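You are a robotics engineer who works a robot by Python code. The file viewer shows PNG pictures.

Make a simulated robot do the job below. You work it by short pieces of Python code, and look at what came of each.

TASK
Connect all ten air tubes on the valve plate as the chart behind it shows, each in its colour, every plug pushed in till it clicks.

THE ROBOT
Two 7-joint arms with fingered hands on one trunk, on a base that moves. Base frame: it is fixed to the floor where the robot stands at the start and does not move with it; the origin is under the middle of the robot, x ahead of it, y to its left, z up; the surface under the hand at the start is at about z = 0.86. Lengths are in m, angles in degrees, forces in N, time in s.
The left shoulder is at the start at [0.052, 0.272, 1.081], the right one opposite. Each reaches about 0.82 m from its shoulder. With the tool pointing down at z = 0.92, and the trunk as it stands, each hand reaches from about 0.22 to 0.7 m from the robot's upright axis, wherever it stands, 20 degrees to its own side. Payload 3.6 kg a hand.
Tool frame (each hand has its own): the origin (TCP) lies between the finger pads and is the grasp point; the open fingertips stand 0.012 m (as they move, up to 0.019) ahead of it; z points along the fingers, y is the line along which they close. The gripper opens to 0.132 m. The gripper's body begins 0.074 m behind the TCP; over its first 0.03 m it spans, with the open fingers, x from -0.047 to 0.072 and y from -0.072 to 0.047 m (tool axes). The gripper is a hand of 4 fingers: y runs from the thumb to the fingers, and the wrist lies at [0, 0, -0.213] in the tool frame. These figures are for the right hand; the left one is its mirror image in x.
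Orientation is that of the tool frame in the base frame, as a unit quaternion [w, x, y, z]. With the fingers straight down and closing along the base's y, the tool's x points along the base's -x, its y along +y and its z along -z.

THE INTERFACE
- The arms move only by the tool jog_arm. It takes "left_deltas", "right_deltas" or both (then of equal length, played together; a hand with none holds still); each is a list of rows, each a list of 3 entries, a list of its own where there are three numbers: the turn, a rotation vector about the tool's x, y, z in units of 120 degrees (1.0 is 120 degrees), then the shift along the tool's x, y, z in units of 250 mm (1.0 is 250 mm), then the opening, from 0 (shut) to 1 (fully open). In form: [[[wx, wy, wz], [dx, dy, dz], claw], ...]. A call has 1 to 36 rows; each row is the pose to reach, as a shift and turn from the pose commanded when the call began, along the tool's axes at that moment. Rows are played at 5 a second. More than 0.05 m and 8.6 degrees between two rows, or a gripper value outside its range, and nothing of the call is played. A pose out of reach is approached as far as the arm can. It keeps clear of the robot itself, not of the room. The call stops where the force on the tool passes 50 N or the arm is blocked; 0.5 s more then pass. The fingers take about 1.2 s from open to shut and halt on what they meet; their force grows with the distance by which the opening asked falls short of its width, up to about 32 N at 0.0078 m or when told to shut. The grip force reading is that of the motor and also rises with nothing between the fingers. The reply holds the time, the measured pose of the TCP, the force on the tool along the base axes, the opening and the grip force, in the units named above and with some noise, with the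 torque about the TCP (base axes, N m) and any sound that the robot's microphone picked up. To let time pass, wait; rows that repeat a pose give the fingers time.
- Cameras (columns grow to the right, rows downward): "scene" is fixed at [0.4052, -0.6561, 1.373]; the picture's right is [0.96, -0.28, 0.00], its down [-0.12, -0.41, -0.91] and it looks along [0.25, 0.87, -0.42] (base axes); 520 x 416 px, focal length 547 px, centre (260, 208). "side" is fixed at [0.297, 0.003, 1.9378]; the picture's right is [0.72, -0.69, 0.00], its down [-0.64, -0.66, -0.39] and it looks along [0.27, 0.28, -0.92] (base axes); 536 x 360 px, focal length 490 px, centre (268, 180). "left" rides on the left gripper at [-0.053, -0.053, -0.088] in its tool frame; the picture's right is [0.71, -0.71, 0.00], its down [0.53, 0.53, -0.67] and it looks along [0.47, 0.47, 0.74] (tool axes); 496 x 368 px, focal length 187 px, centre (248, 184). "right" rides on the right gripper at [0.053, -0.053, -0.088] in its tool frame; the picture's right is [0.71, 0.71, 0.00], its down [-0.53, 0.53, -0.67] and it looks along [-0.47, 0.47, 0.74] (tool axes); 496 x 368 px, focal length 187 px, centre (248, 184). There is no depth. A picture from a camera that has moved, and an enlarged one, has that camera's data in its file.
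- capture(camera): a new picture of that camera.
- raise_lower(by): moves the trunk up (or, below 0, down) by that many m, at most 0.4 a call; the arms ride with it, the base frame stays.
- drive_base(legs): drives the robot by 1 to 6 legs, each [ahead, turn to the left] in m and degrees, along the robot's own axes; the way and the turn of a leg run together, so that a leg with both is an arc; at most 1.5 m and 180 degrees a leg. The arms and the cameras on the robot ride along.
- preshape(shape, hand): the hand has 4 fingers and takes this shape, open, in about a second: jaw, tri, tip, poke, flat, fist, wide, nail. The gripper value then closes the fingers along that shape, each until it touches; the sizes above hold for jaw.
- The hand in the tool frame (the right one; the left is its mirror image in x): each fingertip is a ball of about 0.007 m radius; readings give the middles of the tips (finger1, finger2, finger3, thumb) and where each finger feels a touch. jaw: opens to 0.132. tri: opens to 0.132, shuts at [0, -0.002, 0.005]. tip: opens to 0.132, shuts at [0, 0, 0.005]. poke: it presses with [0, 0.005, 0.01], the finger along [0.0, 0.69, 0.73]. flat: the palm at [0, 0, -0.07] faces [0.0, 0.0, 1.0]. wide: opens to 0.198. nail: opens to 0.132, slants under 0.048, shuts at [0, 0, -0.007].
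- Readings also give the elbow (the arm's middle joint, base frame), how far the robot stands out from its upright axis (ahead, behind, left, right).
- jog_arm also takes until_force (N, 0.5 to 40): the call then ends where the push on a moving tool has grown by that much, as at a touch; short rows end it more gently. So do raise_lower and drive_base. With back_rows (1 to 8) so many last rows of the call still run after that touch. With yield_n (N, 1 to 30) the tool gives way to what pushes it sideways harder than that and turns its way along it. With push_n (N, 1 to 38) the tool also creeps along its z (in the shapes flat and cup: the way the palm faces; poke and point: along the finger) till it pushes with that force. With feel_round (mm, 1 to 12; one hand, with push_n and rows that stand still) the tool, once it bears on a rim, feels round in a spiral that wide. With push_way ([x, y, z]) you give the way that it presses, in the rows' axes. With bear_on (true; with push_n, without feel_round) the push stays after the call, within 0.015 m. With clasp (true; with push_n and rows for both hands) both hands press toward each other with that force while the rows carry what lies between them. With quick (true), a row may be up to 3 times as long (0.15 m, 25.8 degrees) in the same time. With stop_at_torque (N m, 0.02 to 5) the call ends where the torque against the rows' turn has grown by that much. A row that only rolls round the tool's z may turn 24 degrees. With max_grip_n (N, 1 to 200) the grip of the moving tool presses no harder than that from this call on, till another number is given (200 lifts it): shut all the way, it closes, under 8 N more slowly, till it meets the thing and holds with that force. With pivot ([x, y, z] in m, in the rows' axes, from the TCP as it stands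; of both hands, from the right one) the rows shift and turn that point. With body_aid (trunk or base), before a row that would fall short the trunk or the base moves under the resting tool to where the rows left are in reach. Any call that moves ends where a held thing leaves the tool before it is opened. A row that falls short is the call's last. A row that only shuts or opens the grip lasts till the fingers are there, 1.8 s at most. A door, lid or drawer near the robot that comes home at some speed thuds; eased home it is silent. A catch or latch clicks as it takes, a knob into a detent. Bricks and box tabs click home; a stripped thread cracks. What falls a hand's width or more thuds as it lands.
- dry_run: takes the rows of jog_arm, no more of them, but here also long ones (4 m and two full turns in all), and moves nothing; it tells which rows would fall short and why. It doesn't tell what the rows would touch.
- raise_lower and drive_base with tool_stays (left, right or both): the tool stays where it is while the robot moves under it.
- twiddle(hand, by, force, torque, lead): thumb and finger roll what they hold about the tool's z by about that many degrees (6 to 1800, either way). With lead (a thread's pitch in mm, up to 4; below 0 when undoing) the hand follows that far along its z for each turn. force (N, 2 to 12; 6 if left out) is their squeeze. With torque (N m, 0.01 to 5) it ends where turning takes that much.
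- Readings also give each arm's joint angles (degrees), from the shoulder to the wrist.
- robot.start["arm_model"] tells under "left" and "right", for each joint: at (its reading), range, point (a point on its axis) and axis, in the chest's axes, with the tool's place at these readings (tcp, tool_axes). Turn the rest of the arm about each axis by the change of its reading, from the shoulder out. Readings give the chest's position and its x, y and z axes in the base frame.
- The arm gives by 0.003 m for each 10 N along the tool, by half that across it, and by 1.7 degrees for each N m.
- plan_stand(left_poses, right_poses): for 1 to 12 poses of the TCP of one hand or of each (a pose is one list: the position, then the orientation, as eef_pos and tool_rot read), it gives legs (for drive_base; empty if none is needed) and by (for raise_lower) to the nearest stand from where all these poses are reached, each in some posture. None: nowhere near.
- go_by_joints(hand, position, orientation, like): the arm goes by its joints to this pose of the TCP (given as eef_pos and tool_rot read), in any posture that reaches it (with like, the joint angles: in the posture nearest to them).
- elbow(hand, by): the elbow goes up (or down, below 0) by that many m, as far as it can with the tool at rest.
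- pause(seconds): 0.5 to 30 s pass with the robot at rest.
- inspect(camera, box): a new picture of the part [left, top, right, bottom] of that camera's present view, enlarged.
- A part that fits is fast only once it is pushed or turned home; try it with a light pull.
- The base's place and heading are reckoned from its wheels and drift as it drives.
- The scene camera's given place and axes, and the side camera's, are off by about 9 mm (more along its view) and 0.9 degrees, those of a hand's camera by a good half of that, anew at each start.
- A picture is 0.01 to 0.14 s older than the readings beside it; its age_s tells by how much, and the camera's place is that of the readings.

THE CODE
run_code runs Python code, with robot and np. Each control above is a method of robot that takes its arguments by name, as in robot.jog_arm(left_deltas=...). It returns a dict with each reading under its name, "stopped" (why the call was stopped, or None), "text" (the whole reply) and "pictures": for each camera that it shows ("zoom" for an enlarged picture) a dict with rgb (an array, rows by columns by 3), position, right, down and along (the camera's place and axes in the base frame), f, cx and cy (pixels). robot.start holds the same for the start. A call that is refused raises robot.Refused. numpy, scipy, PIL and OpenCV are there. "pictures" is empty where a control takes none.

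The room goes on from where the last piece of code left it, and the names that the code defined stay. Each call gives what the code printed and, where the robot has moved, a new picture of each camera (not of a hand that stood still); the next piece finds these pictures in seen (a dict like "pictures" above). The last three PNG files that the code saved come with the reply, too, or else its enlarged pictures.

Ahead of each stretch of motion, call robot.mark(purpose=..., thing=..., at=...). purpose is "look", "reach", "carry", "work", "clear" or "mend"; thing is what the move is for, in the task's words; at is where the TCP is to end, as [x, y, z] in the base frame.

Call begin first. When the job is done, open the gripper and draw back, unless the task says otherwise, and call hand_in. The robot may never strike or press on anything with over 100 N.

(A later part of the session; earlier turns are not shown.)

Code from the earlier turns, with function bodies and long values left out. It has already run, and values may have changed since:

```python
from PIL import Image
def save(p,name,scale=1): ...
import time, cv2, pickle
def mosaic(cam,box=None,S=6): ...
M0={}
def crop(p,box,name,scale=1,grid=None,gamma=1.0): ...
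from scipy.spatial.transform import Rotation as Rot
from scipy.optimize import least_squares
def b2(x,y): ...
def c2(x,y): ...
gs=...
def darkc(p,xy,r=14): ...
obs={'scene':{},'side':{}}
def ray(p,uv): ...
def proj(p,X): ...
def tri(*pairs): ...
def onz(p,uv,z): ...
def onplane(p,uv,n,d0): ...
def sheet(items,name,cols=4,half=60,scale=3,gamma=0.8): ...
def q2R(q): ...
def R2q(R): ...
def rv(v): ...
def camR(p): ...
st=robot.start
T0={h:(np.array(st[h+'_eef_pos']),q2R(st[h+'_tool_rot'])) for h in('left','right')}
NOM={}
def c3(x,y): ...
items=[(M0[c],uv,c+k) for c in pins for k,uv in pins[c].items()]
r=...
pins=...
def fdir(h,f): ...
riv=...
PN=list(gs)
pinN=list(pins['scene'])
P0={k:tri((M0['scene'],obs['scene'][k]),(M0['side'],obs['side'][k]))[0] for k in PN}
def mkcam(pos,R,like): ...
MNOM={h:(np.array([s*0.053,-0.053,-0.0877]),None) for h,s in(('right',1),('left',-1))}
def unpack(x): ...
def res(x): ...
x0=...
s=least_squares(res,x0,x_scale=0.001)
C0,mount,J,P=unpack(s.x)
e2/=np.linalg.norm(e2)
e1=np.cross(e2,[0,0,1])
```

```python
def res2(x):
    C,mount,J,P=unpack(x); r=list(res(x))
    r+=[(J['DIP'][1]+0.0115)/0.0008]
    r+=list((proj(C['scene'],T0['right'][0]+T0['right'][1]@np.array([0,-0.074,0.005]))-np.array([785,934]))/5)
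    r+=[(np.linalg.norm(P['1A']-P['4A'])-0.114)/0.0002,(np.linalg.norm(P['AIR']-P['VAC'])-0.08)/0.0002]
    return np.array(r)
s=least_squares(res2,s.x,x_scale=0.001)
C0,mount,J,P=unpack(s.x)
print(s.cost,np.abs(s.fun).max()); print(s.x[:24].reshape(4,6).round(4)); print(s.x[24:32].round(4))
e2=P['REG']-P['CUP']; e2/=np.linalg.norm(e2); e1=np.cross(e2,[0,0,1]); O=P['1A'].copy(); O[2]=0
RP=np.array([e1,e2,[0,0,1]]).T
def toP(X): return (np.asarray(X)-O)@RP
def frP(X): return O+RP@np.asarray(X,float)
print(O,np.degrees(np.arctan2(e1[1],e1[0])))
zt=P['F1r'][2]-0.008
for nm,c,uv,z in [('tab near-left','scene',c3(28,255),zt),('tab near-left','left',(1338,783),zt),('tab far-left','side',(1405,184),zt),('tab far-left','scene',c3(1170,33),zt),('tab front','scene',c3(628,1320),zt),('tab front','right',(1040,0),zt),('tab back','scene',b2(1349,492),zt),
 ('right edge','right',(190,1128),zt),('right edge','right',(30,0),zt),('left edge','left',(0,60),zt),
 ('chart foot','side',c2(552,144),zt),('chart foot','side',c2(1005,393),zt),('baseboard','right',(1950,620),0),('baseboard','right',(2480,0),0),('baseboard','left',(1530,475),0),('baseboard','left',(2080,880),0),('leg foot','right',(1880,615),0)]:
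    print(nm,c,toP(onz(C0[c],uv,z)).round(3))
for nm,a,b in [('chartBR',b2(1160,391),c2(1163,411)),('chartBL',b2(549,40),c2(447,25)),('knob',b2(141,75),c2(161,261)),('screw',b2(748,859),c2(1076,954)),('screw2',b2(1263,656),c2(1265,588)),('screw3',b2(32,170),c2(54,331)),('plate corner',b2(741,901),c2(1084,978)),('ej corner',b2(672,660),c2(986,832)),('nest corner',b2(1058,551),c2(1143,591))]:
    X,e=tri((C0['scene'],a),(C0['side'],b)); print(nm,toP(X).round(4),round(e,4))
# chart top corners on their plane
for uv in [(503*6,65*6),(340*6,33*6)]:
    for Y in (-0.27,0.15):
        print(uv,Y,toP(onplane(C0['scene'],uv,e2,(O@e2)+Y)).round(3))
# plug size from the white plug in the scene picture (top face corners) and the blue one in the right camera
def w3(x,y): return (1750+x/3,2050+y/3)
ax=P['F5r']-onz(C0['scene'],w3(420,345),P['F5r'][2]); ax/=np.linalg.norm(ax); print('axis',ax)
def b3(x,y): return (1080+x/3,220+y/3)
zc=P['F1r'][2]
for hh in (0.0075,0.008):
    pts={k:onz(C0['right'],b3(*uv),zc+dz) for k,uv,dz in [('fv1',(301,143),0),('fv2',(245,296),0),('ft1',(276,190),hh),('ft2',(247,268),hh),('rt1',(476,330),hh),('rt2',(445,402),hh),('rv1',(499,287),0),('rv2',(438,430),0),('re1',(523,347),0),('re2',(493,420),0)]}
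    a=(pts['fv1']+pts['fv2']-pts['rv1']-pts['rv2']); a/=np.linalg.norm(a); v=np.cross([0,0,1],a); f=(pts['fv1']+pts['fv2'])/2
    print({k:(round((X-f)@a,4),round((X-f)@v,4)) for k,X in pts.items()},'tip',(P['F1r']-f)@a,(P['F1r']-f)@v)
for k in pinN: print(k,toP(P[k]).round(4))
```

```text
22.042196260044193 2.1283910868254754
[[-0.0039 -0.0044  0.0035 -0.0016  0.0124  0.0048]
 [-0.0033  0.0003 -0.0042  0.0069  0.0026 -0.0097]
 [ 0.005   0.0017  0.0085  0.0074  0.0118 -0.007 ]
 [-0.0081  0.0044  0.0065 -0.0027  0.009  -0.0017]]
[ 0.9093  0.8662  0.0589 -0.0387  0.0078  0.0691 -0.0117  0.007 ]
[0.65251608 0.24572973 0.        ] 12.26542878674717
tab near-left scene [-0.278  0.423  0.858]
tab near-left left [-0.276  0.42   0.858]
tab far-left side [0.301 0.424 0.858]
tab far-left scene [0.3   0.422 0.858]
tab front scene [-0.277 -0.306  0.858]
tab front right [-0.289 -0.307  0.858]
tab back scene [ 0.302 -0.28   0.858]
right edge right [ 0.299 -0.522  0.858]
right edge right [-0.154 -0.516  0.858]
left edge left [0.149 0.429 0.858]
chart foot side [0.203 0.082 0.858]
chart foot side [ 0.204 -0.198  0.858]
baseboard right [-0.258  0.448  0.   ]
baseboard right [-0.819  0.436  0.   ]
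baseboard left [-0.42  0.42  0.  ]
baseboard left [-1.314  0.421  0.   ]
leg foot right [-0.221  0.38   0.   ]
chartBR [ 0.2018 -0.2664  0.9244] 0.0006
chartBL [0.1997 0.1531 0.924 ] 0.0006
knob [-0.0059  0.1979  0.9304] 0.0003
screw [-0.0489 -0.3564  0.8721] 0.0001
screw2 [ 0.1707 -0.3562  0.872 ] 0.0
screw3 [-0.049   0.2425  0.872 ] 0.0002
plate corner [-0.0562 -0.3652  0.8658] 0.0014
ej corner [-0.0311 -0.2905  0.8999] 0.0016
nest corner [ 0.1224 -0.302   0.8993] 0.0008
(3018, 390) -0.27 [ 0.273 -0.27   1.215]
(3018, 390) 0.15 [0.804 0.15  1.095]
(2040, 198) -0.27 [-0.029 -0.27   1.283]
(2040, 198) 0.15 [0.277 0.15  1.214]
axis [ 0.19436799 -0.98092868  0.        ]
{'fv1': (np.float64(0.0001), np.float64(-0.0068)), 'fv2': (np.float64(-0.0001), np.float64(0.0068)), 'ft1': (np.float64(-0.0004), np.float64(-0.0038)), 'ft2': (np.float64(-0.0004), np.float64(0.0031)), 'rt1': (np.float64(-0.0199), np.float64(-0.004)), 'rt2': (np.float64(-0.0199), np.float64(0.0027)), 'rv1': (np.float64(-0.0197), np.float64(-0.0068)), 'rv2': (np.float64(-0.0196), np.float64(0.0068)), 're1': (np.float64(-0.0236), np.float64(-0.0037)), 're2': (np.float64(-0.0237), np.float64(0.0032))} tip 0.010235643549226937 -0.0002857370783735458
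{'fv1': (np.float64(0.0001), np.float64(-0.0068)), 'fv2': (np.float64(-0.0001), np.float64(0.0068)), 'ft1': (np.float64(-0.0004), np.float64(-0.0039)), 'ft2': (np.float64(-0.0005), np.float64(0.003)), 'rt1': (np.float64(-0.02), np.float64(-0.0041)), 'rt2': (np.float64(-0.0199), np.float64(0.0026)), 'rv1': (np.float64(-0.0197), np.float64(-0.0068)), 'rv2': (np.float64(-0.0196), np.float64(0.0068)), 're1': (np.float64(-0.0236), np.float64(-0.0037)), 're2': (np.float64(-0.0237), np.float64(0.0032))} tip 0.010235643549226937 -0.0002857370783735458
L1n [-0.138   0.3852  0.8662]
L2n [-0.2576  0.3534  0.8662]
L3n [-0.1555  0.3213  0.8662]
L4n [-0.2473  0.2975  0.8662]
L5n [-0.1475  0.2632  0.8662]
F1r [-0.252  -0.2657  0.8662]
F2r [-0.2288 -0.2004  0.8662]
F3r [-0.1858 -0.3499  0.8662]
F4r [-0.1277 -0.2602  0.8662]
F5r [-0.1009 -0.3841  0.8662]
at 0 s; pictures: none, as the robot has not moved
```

```python
AM=robot.start['arm_model']
class Arm:
    def __init__(s,h):
        m=AM[h]; s.h=h; s.q0=np.radians(m['at']); s.lim=np.radians(m['range']); s.pt=np.array(m['point']); s.ax=np.array(m['axis']); s.ax/=np.linalg.norm(s.ax,axis=1)[:,None]
        s.tcp=np.array(m['tcp']); U,_,Vt=np.linalg.svd(np.array(m['tool_axes']).T); s.R0=U@Vt
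        s.K=[np.array([[0,-a[2],a[1]],[a[2],0,-a[0]],[-a[1],a[0],0]]) for a in s.ax]; s.K2=[k@k for k in s.K]
    def fk(s,q):
        R=np.eye(3);t=np.zeros(3);pts=[];axs=[]
        for i in range(7):
            pts.append(R@s.pt[i]+t); axs.append(R@s.ax[i]); d=q[i]-s.q0[i]
            Ri=np.eye(3)+np.sin(d)*s.K[i]+(1-np.cos(d))*s.K2[i]
            t=t+R@(s.pt[i]-Ri@s.pt[i]); R=R@Ri
        return R@s.tcp+t,R@s.R0,np.array(pts),np.array(axs)
ARM={h:Arm(h) for h in('left','right')}
for h in ARM:
    p,R,pts,axs=ARM[h].fk(np.zeros(7)); print(h,p.round(3),R.round(2).tolist()); print(pts.round(3).tolist()); print(axs.round(2).tolist())
    print(np.array(st['chest position'])+np.array(st['chest axes']).T@ARM[h].tcp)
def rows_from(p0,R0,poses,claws):
    rows=[]
    for (p,R),c in zip(poses,claws):
        rows.append([list(map(float,Rot.from_matrix(R0.T@R).as_rotvec()/np.radians(120))),list(map(float,R0.T@(np.asarray(p)-p0)/0.25)),float(c)])
    return rows
p0,R0=T0['right']
r=robot.dry_run(right_deltas=rows_from(p0,R0,[(p0+[0.05,0,-0.2],R0),(p0+[0.1,0,-0.28],rv([0.9,0,0])@R0)],[1,1])); print(r)
r=robot.dry_run(right_deltas=rows_from(p0,R0,[(p0+[0.05,0,-0.2],R0),(p0+[0.1,0,-0.28],rv([0,0.9,0])@R0)],[1,1])); print(r)
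r=robot.plan_stand(right_poses=[list(P['NIN'])+[0,0,1,0],list(P['1B'])+[0,0,1,0]]); print(r)
```

```text
left [ 0.02   0.283 -0.812] [[-0.0, 1.0, 0.0], [1.0, 0.0, 0.0], [0.0, 0.0, -1.0]]
[[0.019, 0.214, 0.001], [0.019, 0.283, 0.001], [0.019, 0.283, -0.092], [0.048, 0.283, -0.311], [0.019, 0.283, -0.403], [0.019, 0.283, -0.599], [0.02, 0.283, -0.654]]
[[0.0, -0.96, -0.3], [1.0, 0.0, 0.0], [-0.0, -0.0, 1.0], [0.0, -1.0, -0.0], [-0.0, -0.0, 1.0], [0.0, -1.0, -0.0], [-0.0, -0.0, 1.0]]
[0.35574836 0.4541     1.22670178]
right [ 0.02  -0.283 -0.811] [[0.0, 1.0, 0.0], [1.0, -0.0, 0.0], [0.0, 0.0, -1.0]]
[[0.019, -0.215, 0.001], [0.019, -0.283, 0.001], [0.019, -0.283, -0.092], [0.048, -0.283, -0.311], [0.019, -0.283, -0.403], [0.019, -0.283, -0.599], [0.019, -0.283, -0.654]]
[[-0.0, -0.96, 0.3], [-1.0, 0.0, -0.0], [0.0, 0.0, -1.0], [-0.0, -1.0, -0.0], [0.0, 0.0, -1.0], [-0.0, -1.0, -0.0], [0.0, 0.0, -1.0]]
[0.41648078 0.0225     1.17013974]
{'stopped': None, 'text': 'every row is in reach\nright fingertips at the last pose, as now bent (base frame): [[0.446, 0.028, 0.887], [0.518, 0.072, 0.943], [0.59, 0.028, 0.886], [0.518, -0.018, 0.829]]', 'every row is in reach': '', 'right fingertips at the last pose, as now bent (base frame)': [[0.446, 0.028, 0.887], [0.518, 0.072, 0.943], [0.59, 0.028, 0.886], [0.518, -0.018, 0.829]], 'pictures': {}}
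{'stopped': None, 'text': 'right hand would fall short: row 2 (row 2: the arm is stretched; short by 0.052 m and 29.0 degrees; no clear posture reaches the last pose from here; it does with the base 0.2 m ahead and 0.0 to the left; with body_aid the robot looks for a place from which the rows are in reach)\nright fingertips at the last pose, as now bent (base frame): [[0.469, 0.024, 0.943], [0.514, 0.096, 0.886], [0.559, 0.024, 0.83], [0.514, -0.049, 0.887]]', 'right hand would fall short': 'row 2 (row 2: the arm is stretched; short by 0.052 m and 29.0 degrees; no clear posture reaches the last pose from here; it does with the base 0.2 m ahead and 0.0 to the left; with body_aid the robot looks for a place from which the rows are in reach)', 'right fingertips at the last pose, as now bent (base frame)': [[0.469, 0.024, 0.943], [0.514, 0.096, 0.886], [0.559, 0.024, 0.83], [0.514, -0.049, 0.887]], 'pictures': {}}
{'stopped': None, 'text': 'legs: [[0.0, 26.6], [0.3354, 0.0], [0.0, -11.6]]\nby: 0.1', 'legs': [[0.0, 26.6], [0.3354, 0.0], [0.0, -11.6]], 'by': 0.1, 'pictures': {}}
at 0 s; pictures: scene, side
```

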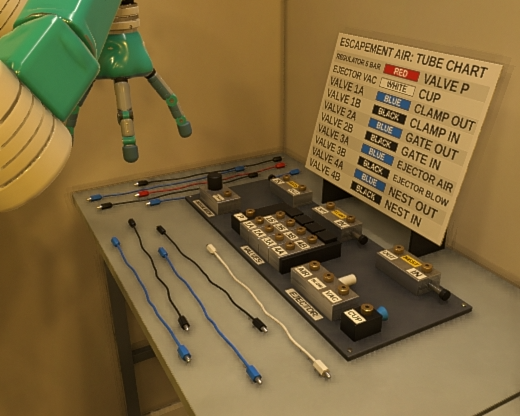

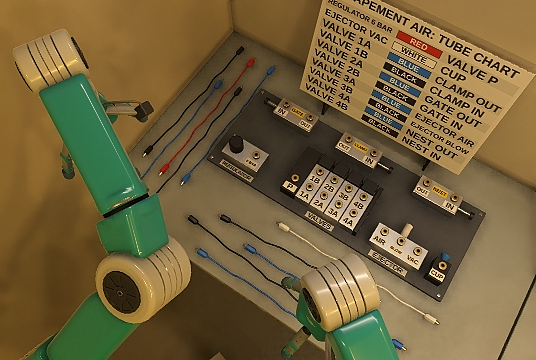

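```python
from scipy.optimize import minimize
from scipy.ndimage import map_coordinates
RC=0.006/np.cos(np.pi/6)
def plugverts(F,a,n,roll=0.):
    # F: centre of front face; a: pin direction; n: normal of a flat
    v=np.cross(n,a); ang=np.arange(6)*np.pi/3+roll
    ring=np.outer(np.cos(ang),v)+np.outer(np.sin(ang),n)
    body=np.vstack([F+RC*ring,F-0.020*a+RC*ring,F-0.024*a+0.0037*ring])
    ang=np.arange(12)*np.pi/6; r2=np.outer(np.cos(ang),v)+np.outer(np.sin(ang),n)
    pin=np.vstack([F+0.0025*r2,F+0.0085*a+0.0025*r2,F+0.010*a+0.0017*r2])
    return body,pin
def hullpts(uv,step=2.0):
    h=cv2.convexHull(uv.astype(np.float32))[:,0,:].astype(float); c=h.mean(0); Pn=[];N=[];W=[]
    for i in range(len(h)):
        A,B=h[i],h[(i+1)%len(h)]; L=np.linalg.norm(B-A)
        if L<0.5: continue
        k=max(1,int(L/step)); t=(np.arange(k)+0.5)/k; nn=np.array([B[1]-A[1],A[0]-B[0]])/L
        if nn@(A-c)<0: nn=-nn
        Pn.append(A+np.outer(t,B-A)); N.append(np.tile(nn,(k,1))); W.append(np.full(k,L/k))
    return np.vstack(Pn),np.vstack(N),np.concatenate(W),h
class Patch:
    def __init__(s,p,X,rad=0.045):
        s.p=p; c=proj(p,X); r=int(rad*p['f']/((X-p['position'])@p['along'])); H,W=p['rgb'].shape[:2]
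        s.x0=int(max(0,c[0]-r)); s.y0=int(max(0,c[1]-r)); im=p['rgb'][s.y0:int(min(H,c[1]+r)),s.x0:int(min(W,c[0]+r))].astype(np.float32)
        s.im=np.sqrt(im/255.); s.pxmm=r/rad/1000; s.cache={}
    def at(s,uv,sig):
        if sig not in s.cache: s.cache[sig]=cv2.GaussianBlur(s.im,(0,0),sig*s.pxmm)
        m=(uv-np.array([s.x0+0.5,s.y0+0.5])).astype(np.float32)
        return cv2.remap(s.cache[sig],m[None,:,0],m[None,:,1],cv2.INTER_LINEAR,borderMode=cv2.BORDER_REPLICATE)[0]
    def score(s,F,a,n,roll,sig,wpin=0.5):
        b,pin=plugverts(F,a,n,roll); Q,N,W,h=hullpts(proj(s.p,b),0.5*s.pxmm); d=max(sig*s.pxmm,1.0)
        g=np.linalg.norm(s.at(Q+N*d,sig)-s.at(Q-N*d,sig),axis=1); sc=(np.sqrt(g+0.01)*W).sum(); tot=W.sum()
        if wpin:
            Q,N,W,_=hullpts(proj(s.p,pin),0.5*s.pxmm); m=np.array([cv2.pointPolygonTest(h.astype(np.float32),(float(x),float(y)),False)<0 for x,y in Q])
            g=np.linalg.norm(s.at(Q+N*d,sig)-s.at(Q-N*d,sig),axis=1); sc+=wpin*(np.sqrt(g+0.01)*W*m).sum(); tot+=wpin*(W*m).sum()
        return sc/tot
def drawplug(p,F,a,n,roll=0,half=0.028,size=360,lab='',extra=None,gamma=0.7):
    c=proj(p,F-0.007*a); r=half*p['f']/((F-p['position'])@p['along']); s=size/(2*r)
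    Mx=np.array([[s,0,size/2-s*c[0]+0.5*s-0.5],[0,s,size/2-s*c[1]+0.5*s-0.5]])
    im=cv2.warpAffine(p['rgb'],Mx,(size,size),flags=cv2.INTER_CUBIC); im=(255*(im/255.)**gamma).astype(np.uint8)
    f=lambda X:((proj(p,X)-c)*s+size/2-0.5)
    for V in plugverts(F,a,n,roll):
        Q,N,W,h=hullpts(f(V),5)
        for q in Q: cv2.circle(im,(int(round(q[0])),int(round(q[1]))),0,(0,255,0),-1)
    if extra is not None:
        for q in f(np.array(extra)): cv2.circle(im,(int(round(q[0])),int(round(q[1]))),1,(255,0,255),-1)
    cv2.putText(im,lab,(3,14),0,0.45,(255,255,255),1); return im
def tile(T,name,cols=4):
    T=list(T)
    while len(T)%cols: T.append(np.zeros_like(T[0]))
    Image.fromarray(np.vstack([np.hstack(T[i:i+cols]) for i in range(0,len(T),cols)])).save(name)
UP=np.array([0,0,1.]); ZPL=0.8662
def fitlying(cams,F0,yaw0,z=None,sigs=(1.5,0.7,0.3),free=False):
    z=ZPL if z is None else z
    pats=[Patch(p,np.array([F0[0],F0[1],z])) for p in cams]
    def pose(x):
        yw=x[2]/12; pt=x[4]/12 if free else 0; a=np.array([np.cos(yw)*np.cos(pt),np.sin(yw)*np.cos(pt),np.sin(pt)]); n=UP-a*a[2]; n/=np.linalg.norm(n)
        return np.array([x[0]/1000,x[1]/1000,z+(x[3]/1000 if free else 0)])+0.01*a,a,n,(x[5]/5 if free else 0)
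    x=np.array([F0[0]*1000-10*np.cos(yaw0),F0[1]*1000-10*np.sin(yaw0),yaw0*12]+([0,0,0] if free else []))
    for sg in sigs:
        r=minimize(lambda x:-sum(pt.score(*pose(x),sg) for pt in pats),x,method='Nelder-Mead',options=dict(initial_simplex=np.vstack([x,x+np.eye(len(x))*sg*1.2]),xatol=0.02,fatol=1e-5)); x=r.x
    return pose(x)+(-r.fun/len(pats),)
def guess(p,front,rear):
    A=onz(p,front,ZPL);B=onz(p,rear,ZPL); d=A-B; return (A+B)/2+0.012*d/np.linalg.norm(d),np.arctan2(d[1],d[0])
def s2(x,y): return (200+x,150+y)
G={'L1f':('side',s2(1257,135),s2(1226,173)),'L2f':('side',s2(1127,338),s2(1095,378)),'L3f':('side',s2(1319,207),s2(1290,247)),'L4f':('side',s2(1245,380),s2(1214,420)),'L5f':('side',s2(1440,255),s2(1410,295)),
'L1n':('side',s2(677,771),s2(715,728)),'L3n':('side',s2(772,882),s2(810,837)),'L5n':('side',s2(899,940),s2(938,894)),'L2n':('scene',c3(130,282),c3(188,269)),'L4n':('scene',c3(187,325),c3(245,313)),
'F1l':('right',(2080,930),(2035,900)),'F2l':('right',(2080,1078),(2040,1047)),'F3l':('right',(1815,952),(1762,925)),'F4l':('right',(1918,1082),(1870,1060)),'F5l':('right',(1622,1056),(1574,1030)),
'F1r':('scene',c3(651,1140),c3(614,1079)),'F2r':('scene',c3(644,972),c3(617,919)),'F3r':('scene',c3(1032,1255),c3(982,1190)),'F4r':('scene',c3(1059,982),c3(1010,933)),'F5r':('scene',w3(610,565),w3(420,345))}
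hid={'L2n':'side','L4n':'side','F1r':'side','F2r':'side','F3r':'side','F4r':'side','F5r':'side'}
PL={};T=[]
for k,(c,f,r_) in G.items():
    cams=[C0[c] for c in('scene','side') if hid.get(k)!=c]
    F,a,n,ro,sc=fitlying(cams,*guess(C0[c],f,r_)); PL[k]=(F,a)
    print(k,toP(F).round(4),round(np.degrees(np.arctan2(a@e2,a@e1)),1),round(sc,3))
    for p in cams: T.append(drawplug(p,F,a,n,size=240,lab=k))
tile(T,'a.png',6)
```

```text
L1f [0.26   0.3668 0.8662] -2.1 0.491
L2f [0.1407 0.353  0.8662] 1.1 0.38
L3f [0.2429 0.3218 0.8662] 0.7 0.42
L4f [0.1511 0.298  0.8662] -0.6 0.494
L5f [0.2508 0.2635 0.8662] 1.0 0.372
L1n [-0.1283  0.385   0.8662] 176.7 0.463
L3n [-0.1459  0.3209  0.8662] -179.2 0.414
L5n [-0.1363  0.2631  0.8662] 176.7 0.359
L2n [-0.2479  0.3519  0.8662] -176.9 0.409
L4n [-0.2374  0.2963  0.8662] -177.8 0.508
F1l [-0.2521  0.1328  0.8662] 90.1 0.358
F2l [-0.2     0.1971  0.8662] 85.8 0.476
F3l [-0.1851  0.0484  0.8662] 90.3 0.372
F4l [-0.1586  0.1369  0.8662] 93.8 0.491
F5l [-0.1004  0.0143  0.8662] 89.4 0.435
F1r [-0.2518 -0.256   0.8662] -90.8 0.354
F2r [-0.228  -0.1907  0.8662] -94.4 0.43
F3r [-0.1857 -0.3402  0.8662] -90.8 0.379
F4r [-0.1288 -0.2506  0.8662] -86.8 0.482
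F5r [-0.101  -0.374   0.8662] -91.2 0.408
at 0 s; pictures: a.png
```

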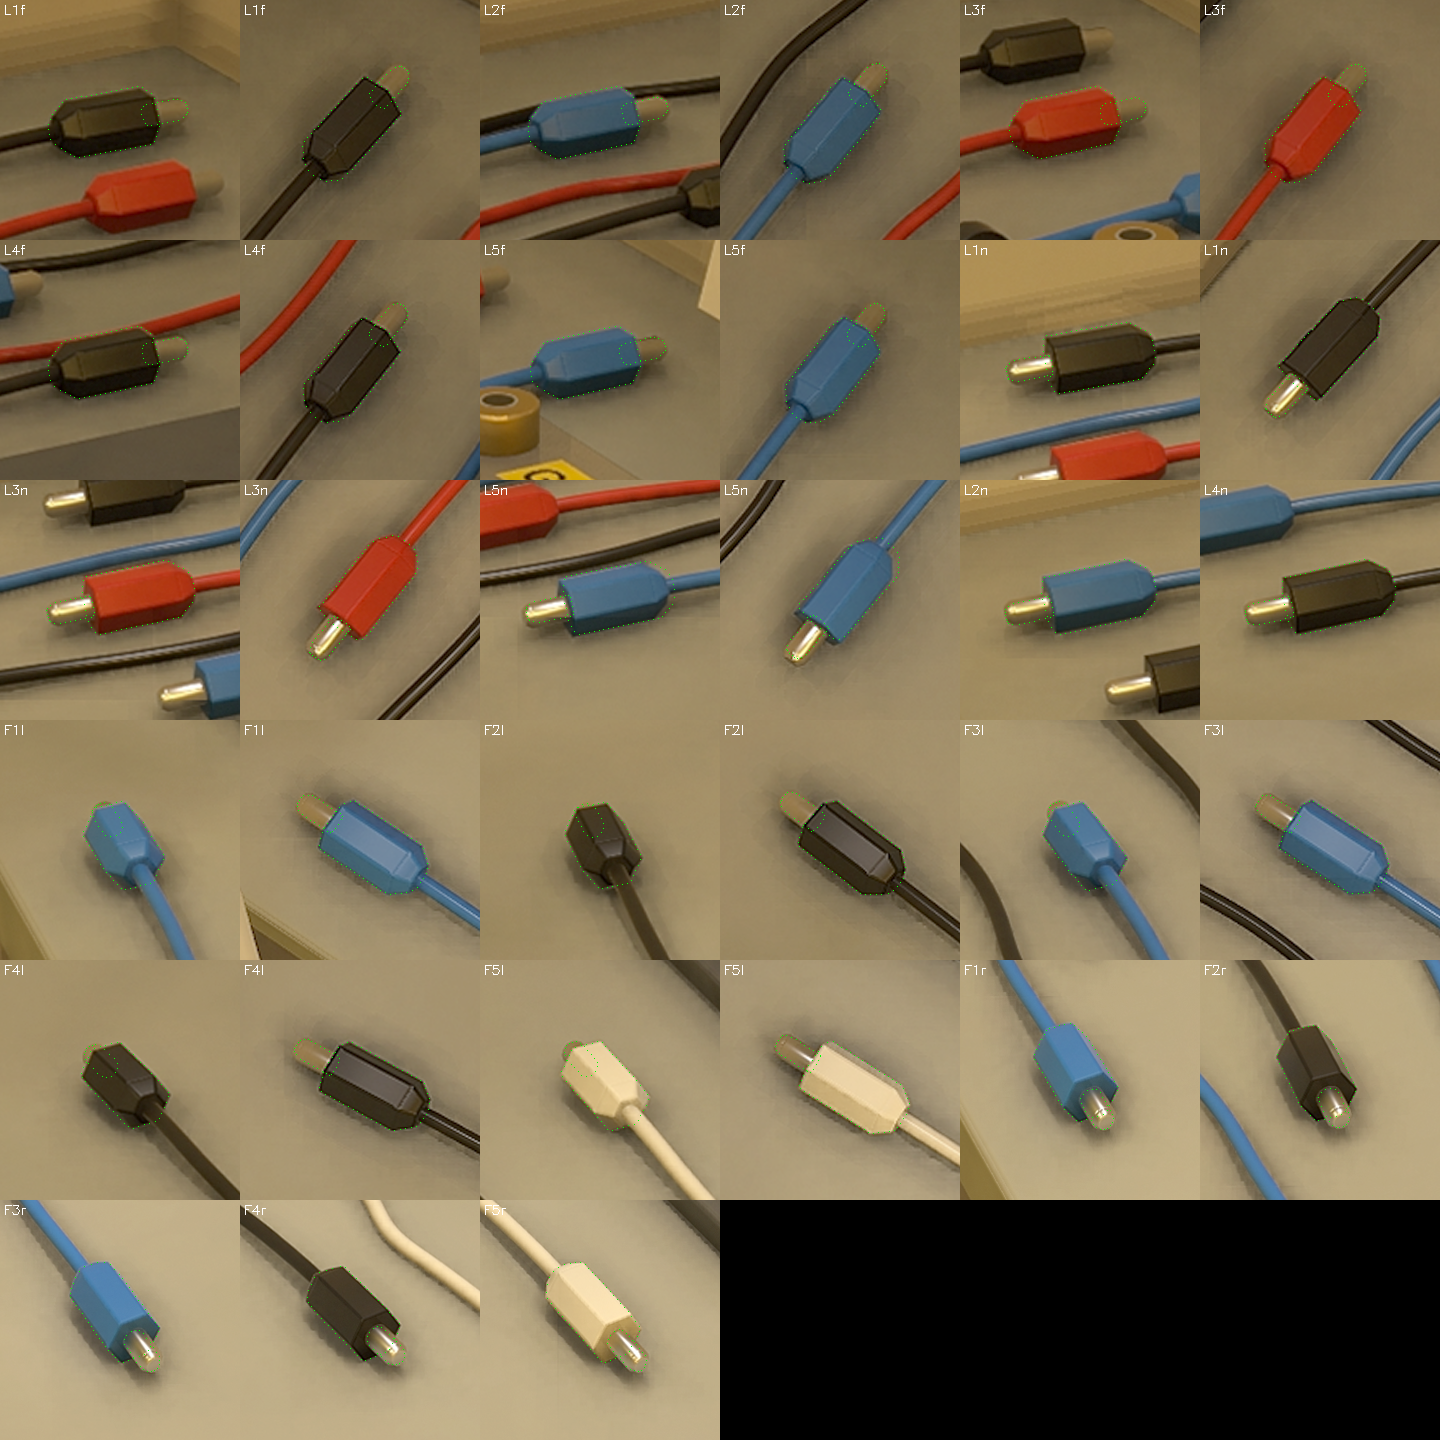

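```python
DN=-UP
def camdiag(h): return np.array([1 if h=='right' else -1,-1,0])/np.sqrt(2)
def toolR(h,z,u,c):
    # c: side of the hand camera: 0 -> +u, +1 -> +v, -1 -> -v, with v = z x u
    v=np.cross(z,u); d={0:u,1:v,-1:-v,2:-u}[c]; cd=camdiag(h); Z=np.array([0,0,1.])
    return np.array([d,np.cross(z,d),z]).T@np.array([cd,np.cross(Z,cd),Z])
DL=0.0135
def pickpose(h,G,a,c,psi=35,dl=DL):
    ps=np.radians(psi); z=np.cos(ps)*a+np.sin(ps)*DN; u=np.sin(ps)*a+np.cos(ps)*UP
    return G+dl*u-0.005*z,toolR(h,z,u,c)
def inspose(h,G,hd,c,psi=35,dl=DL):
    ps=np.radians(psi); z=np.cos(ps)*DN-np.sin(ps)*hd; u=np.sin(ps)*DN+np.cos(ps)*hd
    return G+dl*u-0.005*z,toolR(h,z,u,c)
def dirP(deg): return np.cos(np.radians(deg))*e1+np.sin(np.radians(deg))*e2
def rotm(a,q):
    K=np.array([[0,-a[2],a[1]],[a[2],0,-a[0]],[-a[1],a[0],0]]); return np.eye(3)+np.sin(q)[:,None,None]*K+(1-np.cos(q))[:,None,None]*(K@K)
for h,A in ARM.items():
    A.tz,A.Rz,A.pz,A.az=A.fk(np.zeros(7))
def chain4(A,Q):
    n=len(Q);R=np.tile(np.eye(3),(n,1,1));t=np.zeros((n,3));pts=[];axs=[]
    for i in range(4):
        pts.append(R@A.pz[i]+t);axs.append(R@A.az[i]);Ri=rotm(A.az[i],Q[:,i])
        t=t+np.einsum('nij,nj->ni',R,A.pz[i]-Ri@A.pz[i]);R=R@Ri
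    return R,R@A.pz[5]+t,pts,axs
def ikall(h,p,R,chest,step=8):
    A=ARM[h];cp,cR=chest; pc=cR.T@(p-cp);Rc=cR.T@R; W=pc-Rc@(A.Rz.T@(A.tz-A.pz[5]))
    if np.linalg.norm(W-A.pz[1])>0.63: return np.zeros((0,7)),np.zeros((0,3))
    q3=np.radians(np.arange(-144,145,step)); Q=np.vstack([np.c_[np.full(len(q3),a),np.full(len(q3),b),q3,np.full(len(q3),1.2)] for a,b in[(0.5,0.3),(1.8,0.5),(1.0,1.4)]])
    for it in range(25):
        R4,w,pts,axs=chain4(A,Q); e=W-w
        Jm=np.stack([np.cross(axs[i],w-pts[i]) for i in(0,1,3)],2)
        dq=np.linalg.solve(Jm.transpose(0,2,1)@Jm+1e-4*np.eye(3),(Jm.transpose(0,2,1)@e[...,None]))[...,0]
        Q[:,[0,1,3]]+=np.clip(dq,-0.4,0.4); Q[:,3]=np.clip(Q[:,3],0.22,2.6)
    R4,w,pts,axs=chain4(A,Q); ok=np.linalg.norm(W-w,axis=1)<5e-4
    Q=Q[ok];R4=R4[ok];E=pts[3][ok]
    if not len(Q): return np.zeros((0,7)),np.zeros((0,3))
    Q[:,0]=(Q[:,0]+2)%(2*np.pi)-2
    _,ix=np.unique(np.round(Q/0.05),axis=0,return_index=True);Q=Q[ix];R4=R4[ix];E=E[ix]
    Mw=R4.transpose(0,2,1)@(Rc@A.Rz.T); eu=Rot.from_matrix(Mw).as_euler('ZYZ'); sg=np.sign(A.az[4][2])
    wrap=lambda x:(x+np.pi)%(2*np.pi)-np.pi
    out=np.vstack([np.c_[Q,wrap(sg*eu[:,0]),-eu[:,1],wrap(sg*eu[:,2])],np.c_[Q,wrap(sg*(eu[:,0]+np.pi)),eu[:,1],wrap(sg*(eu[:,2]+np.pi))]]);E=np.vstack([E,E])@cR.T+cp
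    ok=((out>A.lim[:,0])&(out<A.lim[:,1])).all(1)
    return out[ok],E[ok]
def margin(h,Q): return np.degrees(np.minimum(Q-ARM[h].lim[:,0],ARM[h].lim[:,1]-Q).min(-1))
def chestat(Xr,Yr,hd,dz):
    Rz=Rot.from_euler('z',np.arctan2(e1[1],e1[0])+np.radians(hd)).as_matrix()
    return frP([Xr,Yr,0])+Rz@np.array([0.017,0,1.047+dz]),Rz@rv([0,0.0788,0])
import warnings; warnings.simplefilter('ignore')
def best(h,pose,ch):
    Q,E=ikall(h,*pose,ch,12)
    if not len(Q): return -1
    Ep=toP(E); ok=(Ep[:,1]<0.35)&(Ep[:,2]>0.97)
    return int(margin(h,Q[ok]).max()) if ok.any() else -1
t=time.time()
ch=chestat(-0.5,-0.1,0,0.15)
Q,E=ikall('right',*inspose('right',P['4B']+0.012*UP,dirP(180),1),ch); print(len(Q),time.time()-t)
i=np.argmax(margin('right',Q)); print(np.degrees(Q[i]).round(),ch[0]+ch[1]@ARM['right'].fk(Q[i])[0],inspose('right',P['4B']+0.012*UP,dirP(180),1)[0])
tests={'F5l':lambda h,c:pickpose(h,PL['F5l'][0],PL['F5l'][1],c),'F2l':lambda h,c:pickpose(h,PL['F2l'][0],PL['F2l'][1],c),'F1l':lambda h,c:pickpose(h,PL['F1l'][0],PL['F1l'][1],c),
'F5r':lambda h,c:pickpose(h,PL['F5r'][0],PL['F5r'][1],c),'Fr2':lambda h,c:pickpose(h,frP([-0.15,-0.28,0.866]),dirP(-115),c),'F1r':lambda h,c:pickpose(h,PL['F1r'][0],PL['F1r'][1],c),
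'L5f':lambda h,c:pickpose(h,PL['L5f'][0],PL['L5f'][1],c),'L1f':lambda h,c:pickpose(h,PL['L1f'][0],PL['L1f'][1],c),'L4n':lambda h,c:pickpose(h,PL['L4n'][0],PL['L4n'][1],c),'L5n':lambda h,c:pickpose(h,PL['L5n'][0],PL['L5n'][1],c),
'Ln2':lambda h,c:pickpose(h,frP([-0.15,0.24,0.866]),dirP(135),c)}
for k in('CUP','NIN','NOUT','4B','3B','1B','COUT','GIN','REG'): tests[k]=(lambda k:lambda h,c:inspose(h,P[k]+0.012*UP,dirP(180),c))(k)
print(' '*22,' '.join('%7s'%k for k in tests))
for Xr,Yr,hd,dz in[(-0.5,-0.08,0,0.0),(-0.5,-0.08,0,0.12),(-0.5,-0.08,0,0.24),(-0.45,-0.08,0,0.12),(-0.45,-0.08,0,0.24),(-0.45,-0.15,-12,0.15),(-0.45,0,0,0.15)]:
    ch=chestat(Xr,Yr,hd,dz)
    print('%5.2f %5.2f %4d %5.2f '%(Xr,Yr,hd,dz),' '.join('%3d/%3d'%tuple(max(best(h,f(h,c),ch) for c in(1,-1)) for h in('left','right')) for f in tests.values()))
```

```text
30 0.04792594909667969
[ 100.   22. -104.   93. -124.   64.  -28.] [0.70778679 0.14143844 0.91747607] [0.70801087 0.14126206 0.91761283]
                           F5l     F2l     F1l     F5r     Fr2     F1r     L5f     L1f     L4n     L5n     Ln2     CUP     NIN    NOUT      4B      3B      1B    COUT     GIN     REG
-0.50 -0.08    0  0.00   14/ 36  11/ 27  15/ 30  24/ 14  38/ 14  23/ 21  27/ -1  32/ -1  12/ -1  12/ -1  14/ -1  -1/ 15  -1/ 50  -1/ 50  45/ 43  45/ 45  37/ 37  50/ 29  38/ -1  14/  5
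-0.50 -0.08    0  0.12   14/ 45  15/ 21  24/ 30  16/ 16  31/ 17  32/ 27  54/ -1  34/ -1   9/ -1  17/ -1  17/ -1  -1/ 18  -1/ 56  -1/ 53  39/ 44  44/ 44  39/ 31  50/ 23  38/ -1  14/ -1
-0.50 -0.08    0  0.24   11/ 45  14/ 14  14/ 26  -1/ 19  20/ 18  33/ 16  -1/ -1  -1/ -1  11/ -1  20/ -1  21/ -1  -1/ 30  -1/ 62  -1/ 52  32/ 44  39/ 37  48/ 23  41/ -1  63/ -1  31/ -1
-0.45 -0.08    0  0.12   18/ 35  14/ 18  19/ 27  18/ 15  33/ 22  27/ 20  58/ -1  55/ -1   5/ -1  14/ -1  20/ -1  -1/  7  -1/ 43  11/ 47  39/ 35  39/ 39  29/ 31  50/ 30  27/ -1   8/  1
-0.45 -0.08    0  0.24   13/ 47  14/ 14  14/ 25   7/ 16  24/ 20  32/ 15  51/ -1  30/ -1   6/ -1  27/ -1  25/ -1  -1/ 21  -1/ 54  -1/ 54  33/ 40  40/ 38  40/ 24  46/ 20  44/ -1  22/ -1
-0.45 -0.15  -12  0.15   20/ 27   3/ -1   6/  6  43/ 17  38/ 14  13/  7  62/ -1  60/ -1  21/ -1  27/ -1  23/ -1  24/ 25  33/ 45  46/ 35  25/ 24  19/ 17  12/  0  34/ -1  32/ -1   4/ -1
-0.45  0.00    0  0.15    3/ 30  21/ 31  13/ 23  -1/ 14  15/ 20  19/ 16   9/ -1  38/ -1  -1/ -1   2/ -1  23/ 12  -1/ 11  -1/ 44  -1/ 45  24/ 27  31/ 31  38/ 38  38/ 43  27/ -1  14/ 17
at 0 s; pictures: none, as the robot has not moved
```

```python
im=crop(M0['left'],[1700,0,2976,1750],None,1,None,0.65)
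p=C0['left']
for xx in(0.1,0.15,0.2,0.25):
    for yy in (0.0,0.1):
        L=[proj(p,np.array([xx,yy,z]))-[1700,0] for z in np.arange(0.2,1.2,0.1)]
        col={0.1:(255,0,0),0.15:(255,0,255),0.2:(0,255,255),0.25:(255,255,255)}[xx]
        if yy==0:
            for a,b in zip(L[:-1],L[1:]): cv2.line(im,tuple(map(int,a)),tuple(map(int,b)),col,1)
            for z,a in zip(np.arange(0.2,1.2,0.1),L): cv2.putText(im,'%.1f'%z,tuple(map(int,a)),0,0.45,col,1)
Image.fromarray(im).save('a.png')
crop(M0['right'],[1400,0,2400,700],'b.png',1,100,0.6)
for uv in[(1790,245),(1720,135),(1780,85)]:
    print([onz(C0['right'],uv,z).round(3).tolist() for z in(0.05,0.2,0.3)])
```

```text
[[0.246, 0.226, 0.05], [0.262, 0.195, 0.2], [0.272, 0.174, 0.3]]
[[0.245, 0.127, 0.05], [0.261, 0.108, 0.2], [0.271, 0.095, 0.3]]
[[0.193, 0.136, 0.05], [0.215, 0.116, 0.2], [0.23, 0.103, 0.3]]
at 0 s; pictures: a.png, b.png
```

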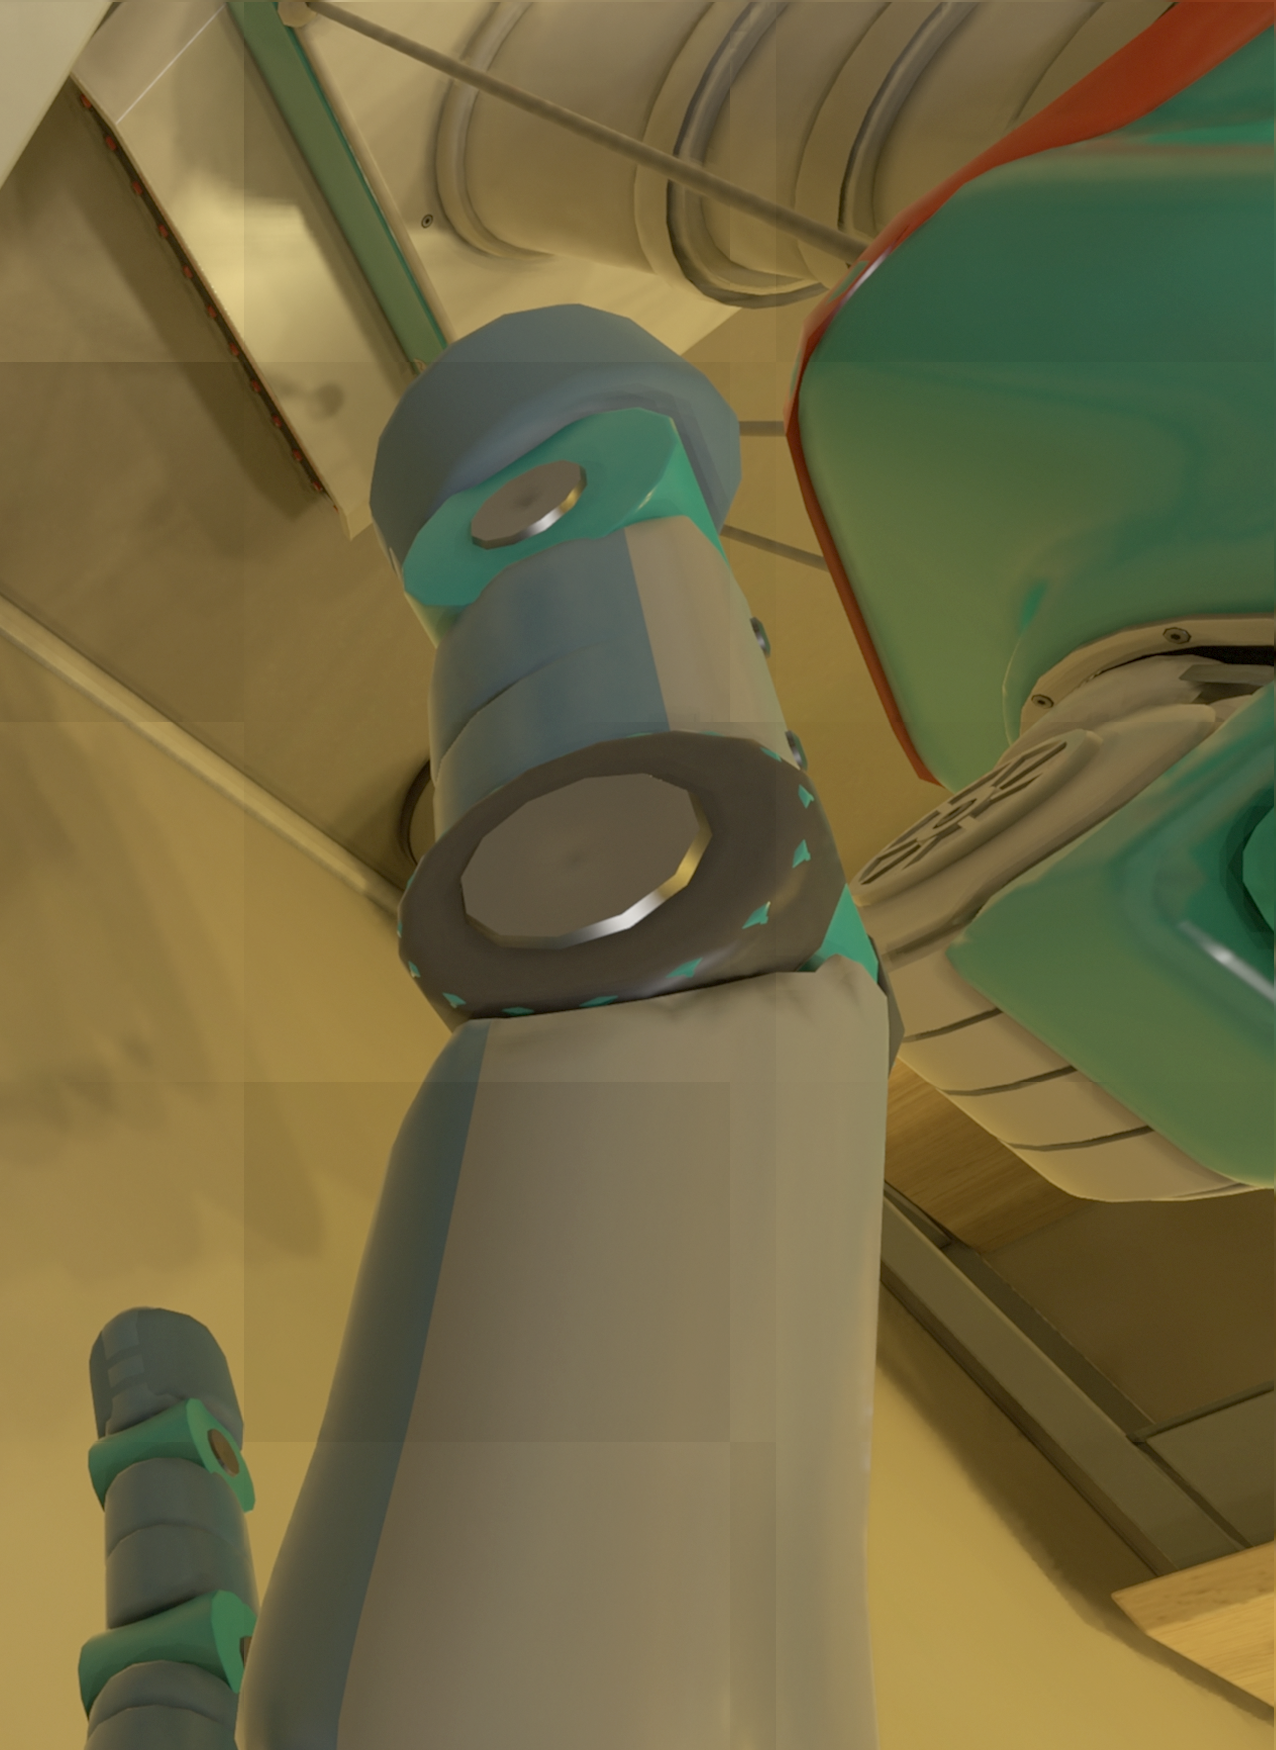

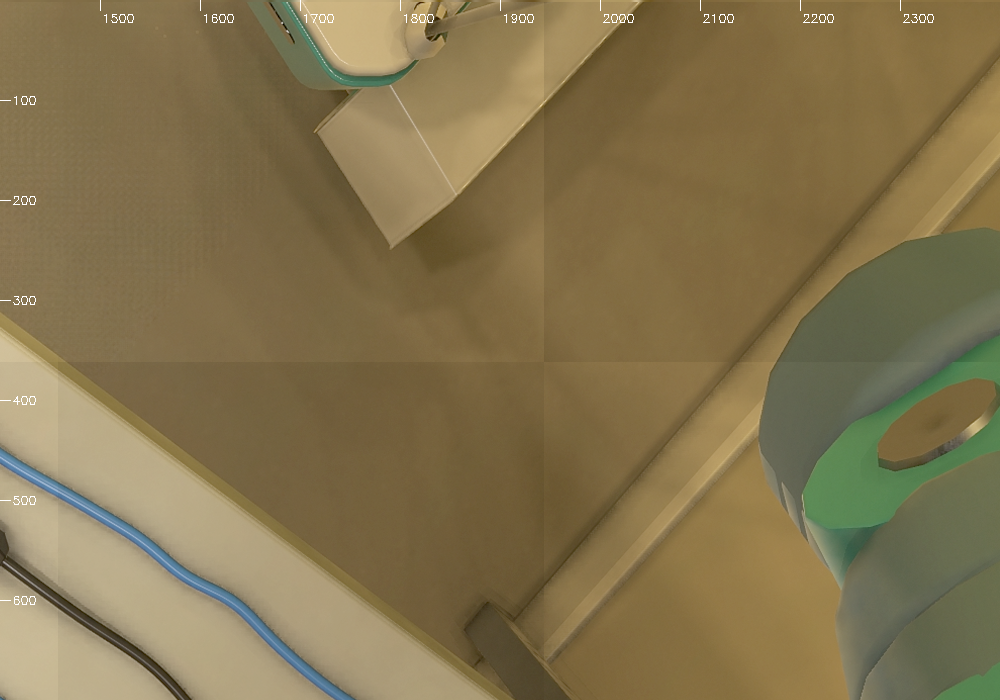

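```python
def best2(h,pose,ch,full=False):
    Q,E=ikall(h,*pose,ch,10)
    if not len(Q): return (-1,None,None) if full else -1
    Ep=toP(E); sg=1 if h=='left' else -1
    ok=(Ep[:,1]<0.35)&(Ep[:,2]>0.99)&(Q[:,5]<0)&(sg*Q[:,2]>-0.6)
    if not ok.any(): return (-1,None,None) if full else -1
    m=margin(h,Q[ok]); i=m.argmax()
    return (int(m[i]),np.degrees(Q[ok][i]).round().astype(int),Ep[ok][i].round(2)) if full else int(m[i])
def gp(k): return PL[k][0]-0.012*PL[k][1]
def pk(h,k,c): return pickpose(h,gp(k),PL[k][1],c)
RT={k:pk('right',k,-1) for k in('F5l','F5r','F4r','F3r','F2r','F1r')}
RT['s1']=pickpose('right',frP([-0.15,0.08,0.866]),dirP(105),-1); RT['s2']=pickpose('right',frP([-0.17,0.0,0.866]),dirP(120),-1)
for k in('VAC','CUP','4B','NIN','NOUT','BLOW','3B','3A'):
    RT[k]=inspose('right',P[k]+0.012*UP,dirP(180),-1)
    if k in('CUP','NIN','3B'): RT[k+'h']=inspose('right',P[k]+0.08*UP,dirP(180),-1)
LT={k:pk('left',k,1) for k in('L1f','L3f','L4f','L5f')}
LT['s1']=pickpose('left',frP([-0.16,0.19,0.866]),dirP(105),1); LT['s2']=pickpose('left',frP([-0.14,0.21,0.866]),dirP(130),1)
LT['s1m']=pickpose('left',frP([-0.16,0.19,0.866]),dirP(105),-1); LT['s2m']=pickpose('left',frP([-0.14,0.21,0.866]),dirP(130),-1)
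for k in('1A','2B','P','REG','GIN','GOUT','CIN'): LT[k]=inspose('left',P[k]+0.012*UP,dirP(160),1)
print(' '*22,' '.join('%4s'%k for k in RT),'|',' '.join('%4s'%k for k in LT))
for Xr in(-0.52,-0.47):
  for Yr,hd in((-0.147,-12.3),(-0.135,-6),(-0.125,0),(-0.06,0),(-0.06,-8)):
    for dz in(0.08,0.18):
      ch=chestat(Xr,Yr,hd,dz)
      print('%5.2f %5.2f %4d %5.2f '%(Xr,Yr,hd,dz),' '.join('%4d'%best2('right',p,ch) for p in RT.values()),'|',' '.join('%4d'%best2('left',p,ch) for p in LT.values()))
ch=chestat(-0.48,-0.135,-6,0.15)
for k,p in RT.items(): print(k,best2('right',p,ch,True))
for k,p in LT.items(): print(k,best2('left',p,ch,True))
```

```text
F5l  F5r  F4r  F3r  F2r  F1r   s1   s2  VAC  CUP CUPh   4B  NIN NINh NOUT BLOW   3B  3Bh   3A |  L1f  L3f  L4f  L5f   s1   s2  s1m  s2m   1A   2B    P  REG  GIN GOUT  CIN
-0.52 -0.15  -12  0.08    30   18    9   20    1   10   14   25   41   36   35   24   39   41   26   45   16   20   20 |   49   65   28   70   -1    2   -1    2   11   23   10   16   42   46   31
-0.52 -0.15  -12  0.18    22   18    2   17   -1    7    3   16   47   43   38   18   31   37   13   42    9   14   14 |   25   51   59   57   -1    2   -1    2   18   29   17   10   54   52   42
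-0.52 -0.14   -6  0.08    40   20   15   22    8   17   25   34   32   28   27   35   52   52   42   37   28   31   30 |   40   58   21   62   -1   -1   -1   -1   -1   -1   16    9   48   42   33
-0.52 -0.14   -6  0.18    34   20   10   22    3   11   17   28   39   35   30   29   46   51   35   43   22   26   25 |   -1   41   64   46   -1   -1   -1   -1   25   31   23    3   49   52   42
-0.52 -0.12    0  0.08    49   20   21   22   15   21   35   44   25   21   20   45   53   52   52   29   38   41   39 |   20   48   19   52   -1   -1   -1   -1   -1   -1   -1    0   45   40   36
-0.52 -0.12    0  0.18    43   20   18   22   10   15   28   38   31   28   23   39   58   55   48   35   32   36   34 |   -1   23   66   30   -1   -1   -1   -1   -1   32   30   -1   43   50   32
-0.52 -0.06    0  0.08    41   19   22   22   20   22   47   48   21   20   19   45   57   53   53   23   45   45   41 |   40   21   10   56   -1   -1   -1   -1   -1   -1   -1   -1   35   37   27
-0.52 -0.06    0  0.18    53   21   21   20   17   22   40   48   28   27   22   47   62   59   58   29   44   45   42 |   -1   37   10   37   -1   -1   -1   -1   -1   29   -1   -1   49   47   23
-0.52 -0.06   -8  0.08    50   20   22   22   17   21   36   41   30   28   28   46   59   55   50   32   39   42   41 |   32   24   14   20   -1   -1   -1   -1   -1   -1   -1   -1   10   37   32
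-0.52 -0.06   -8  0.18    43   22   20   21   10   19   29   37   36   35   30   40   52   57   43   38   33   37   36 |   40   55   14   56   -1   -1   -1   -1   -1   27   25   -1   41   47   34
-0.47 -0.15  -12  0.08    33   22   11   18    3   11   18   28   30   25   24   28   47   50   36   34   21   24   23 |   41   32   25   26   -1   -1   -1   -1    2   -1    5    1   20   34   -1
-0.47 -0.15  -12  0.18    27   20    5   16   -1    5   10   22   36   31   26   22   41   45   30   40   14   19   17 |   53   68   48   68   -1   -1   -1   -1    9   19    8   10   43   40   36
-0.47 -0.14   -6  0.08    42   22   14   22    8   13   27   38   22   18   17   37   52   52   48   26   30   34   31 |   37   28   20   20   -1   -1   -1   -1   -1   -1   -1    5   13   40   -1
-0.47 -0.14   -6  0.18    36   21   10   22    2   12   21   32   28   24   19   32   53   52   42   32   25   29   26 |   46   62   52   66   -1   -1   -1   -1   -1   -1   13   -1   49   47   37
-0.47 -0.12    0  0.08    39   22   21   22   12   19   36   45   15   11   10   42   49   48   52   19   39   42   37 |   53   23   15   70   -1   -1   -1   -1   -1   -1   -1   -1   37   37   -1
-0.47 -0.12    0  0.18    45   21   17   22    9   15   30   41   22   18   12   40   54   50   52   25   34   38   34 |   34   54   14   58   -1   -1   -1   -1   -1   -1   -1   -1   51   46   34
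-0.47 -0.06    0  0.08    31   19   22   18   23   22   41   37   10    9    9   34   46   45   49   13   40   39   32 |   24   16    8   10   -1   -1   -1   -1   -1   -1   -1   -1    2   32   28
-0.47 -0.06    0  0.18    43   20   22   20   14   22   42   48   18   16   11   41   52   47   54   20   42   42   38 |   48   52    8   56   -1   -1   -1   -1   -1   -1   -1   -1   41   42   24
-0.47 -0.06   -8  0.08    39   21   22   22   16   25   39   46   19   17   16   43   55   52   52   21   41   45   40 |   28   20   10   14   -1   -1   -1   -1   -1   -1   -1   -1    8   -1   -1
-0.47 -0.06   -8  0.18    47   21   21   20   12   16   33   42   25   25   19   43   60   57   51   28   36   40   37 |   56   20   10   57   -1   -1   -1   -1   -1   -1   -1   -1   37   42   34
F5l (38, array([ 79,  15, -94,  86,  90, -14,  27]), array([-0.15, -0.43,  1.11]))
F5r (21, array([ 102,   10, -124,   88,   98,  -93, -137]), array([-0.14, -0.37,  1.22]))
F4r (11, array([ 109,  -11, -124,   74,  111,  -94, -140]), array([-0.18, -0.26,  1.22]))
F3r (22, array([ 107,    2, -124,  100,  106,  -89, -123]), array([-0.15, -0.32,  1.24]))
F2r (4, array([ 106,  -19, -114,   72,  117, -102, -124]), array([-0.2 , -0.23,  1.19]))
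F1r (13, array([ 104,  -10, -114,   94,  111,  -97, -114]), array([-0.17, -0.27,  1.2 ]))
s1 (23, array([ 82,   0, -94,  71, 128, -23, -15]), array([-0.16, -0.35,  1.11]))
s2 (33, array([ 72,  11, -84,  79, 121, -43, -26]), array([-0.17, -0.41,  1.08]))
VAC (28, array([ 104,   35, -114,  116,   46,  -60,  -18]), array([-0.15, -0.49,  1.28]))
CUP (24, array([ 49,  40, -54, 120,  29, -90, -67]), array([-0.25, -0.59,  1.04]))
CUPh (20, array([ 60,  45, -54, 124,  41, -94, -62]), array([-0.22, -0.6 ,  1.1 ]))
4B (33, array([ 95,  11, -94,  83,  53, -70, -36]), array([-0.14, -0.38,  1.2 ]))
NIN (54, array([ 83,  31, -84,  78,  52, -59, -64]), array([-0.15, -0.5 ,  1.17]))
NINh (52, array([ 97,  35, -94,  82,  65, -57, -62]), array([-0.15, -0.5 ,  1.25]))
NOUT (43, array([ 91,  21, -94,  70,  59, -56, -57]), array([-0.14, -0.44,  1.19]))
BLOW (32, array([ 107,   27, -114,  111,   50,  -60,  -15]), array([-0.15, -0.45,  1.28]))
3B (26, array([ 96,   4, -94,  75,  56, -69, -38]), array([-0.15, -0.34,  1.19]))
3Bh (30, array([107,   8, -94,  79,  66, -69, -38]), array([-0.15, -0.34,  1.26]))
3A (27, array([ 97,   5, -94,  86,  53, -75, -29]), array([-0.15, -0.35,  1.2 ]))
L1f (48, array([ 42,  27,  36,  50,  31, -48,   6]), array([-0.18,  0.25,  1.  ]))
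L3f (64, array([ 34,  52, -24,  66,  42, -31,  66]), array([-0.23,  0.35,  1.04]))
L4f (20, array([ 83,  -2, 126,  95, -12, -70, -57]), array([-0.11,  0.04,  1.11]))
L5f (68, array([ 38,  52, -34,  70,  30, -34,  84]), array([-0.21,  0.33,  1.05]))
s1 (-1, None, None)
s2 (-1, None, None)
s1m (-1, None, None)
s2m (-1, None, None)
1A (-1, None, None)
2B (-1, None, None)
P (12, array([ 28,  49, -34, 131,  32, -85, -89]), array([-0.25,  0.34,  1.01]))
REG (1, array([104, -22, 136, 131, -36, -86, 111]), array([-0.16, -0.08,  1.19]))
GIN (48, array([  35,   54,  -24,   95,   52,  -67, -119]), array([-0.22,  0.35,  1.05]))
GOUT (47, array([  42,   51,  -34,   97,   48,  -68, -108]), array([-0.19,  0.32,  1.06]))
CIN (34, array([  50,   22,  -34,   88,   27,  -80, -103]), array([-0.15,  0.18,  1.01]))
at 0 s; pictures: none, as the robot has not moved
```

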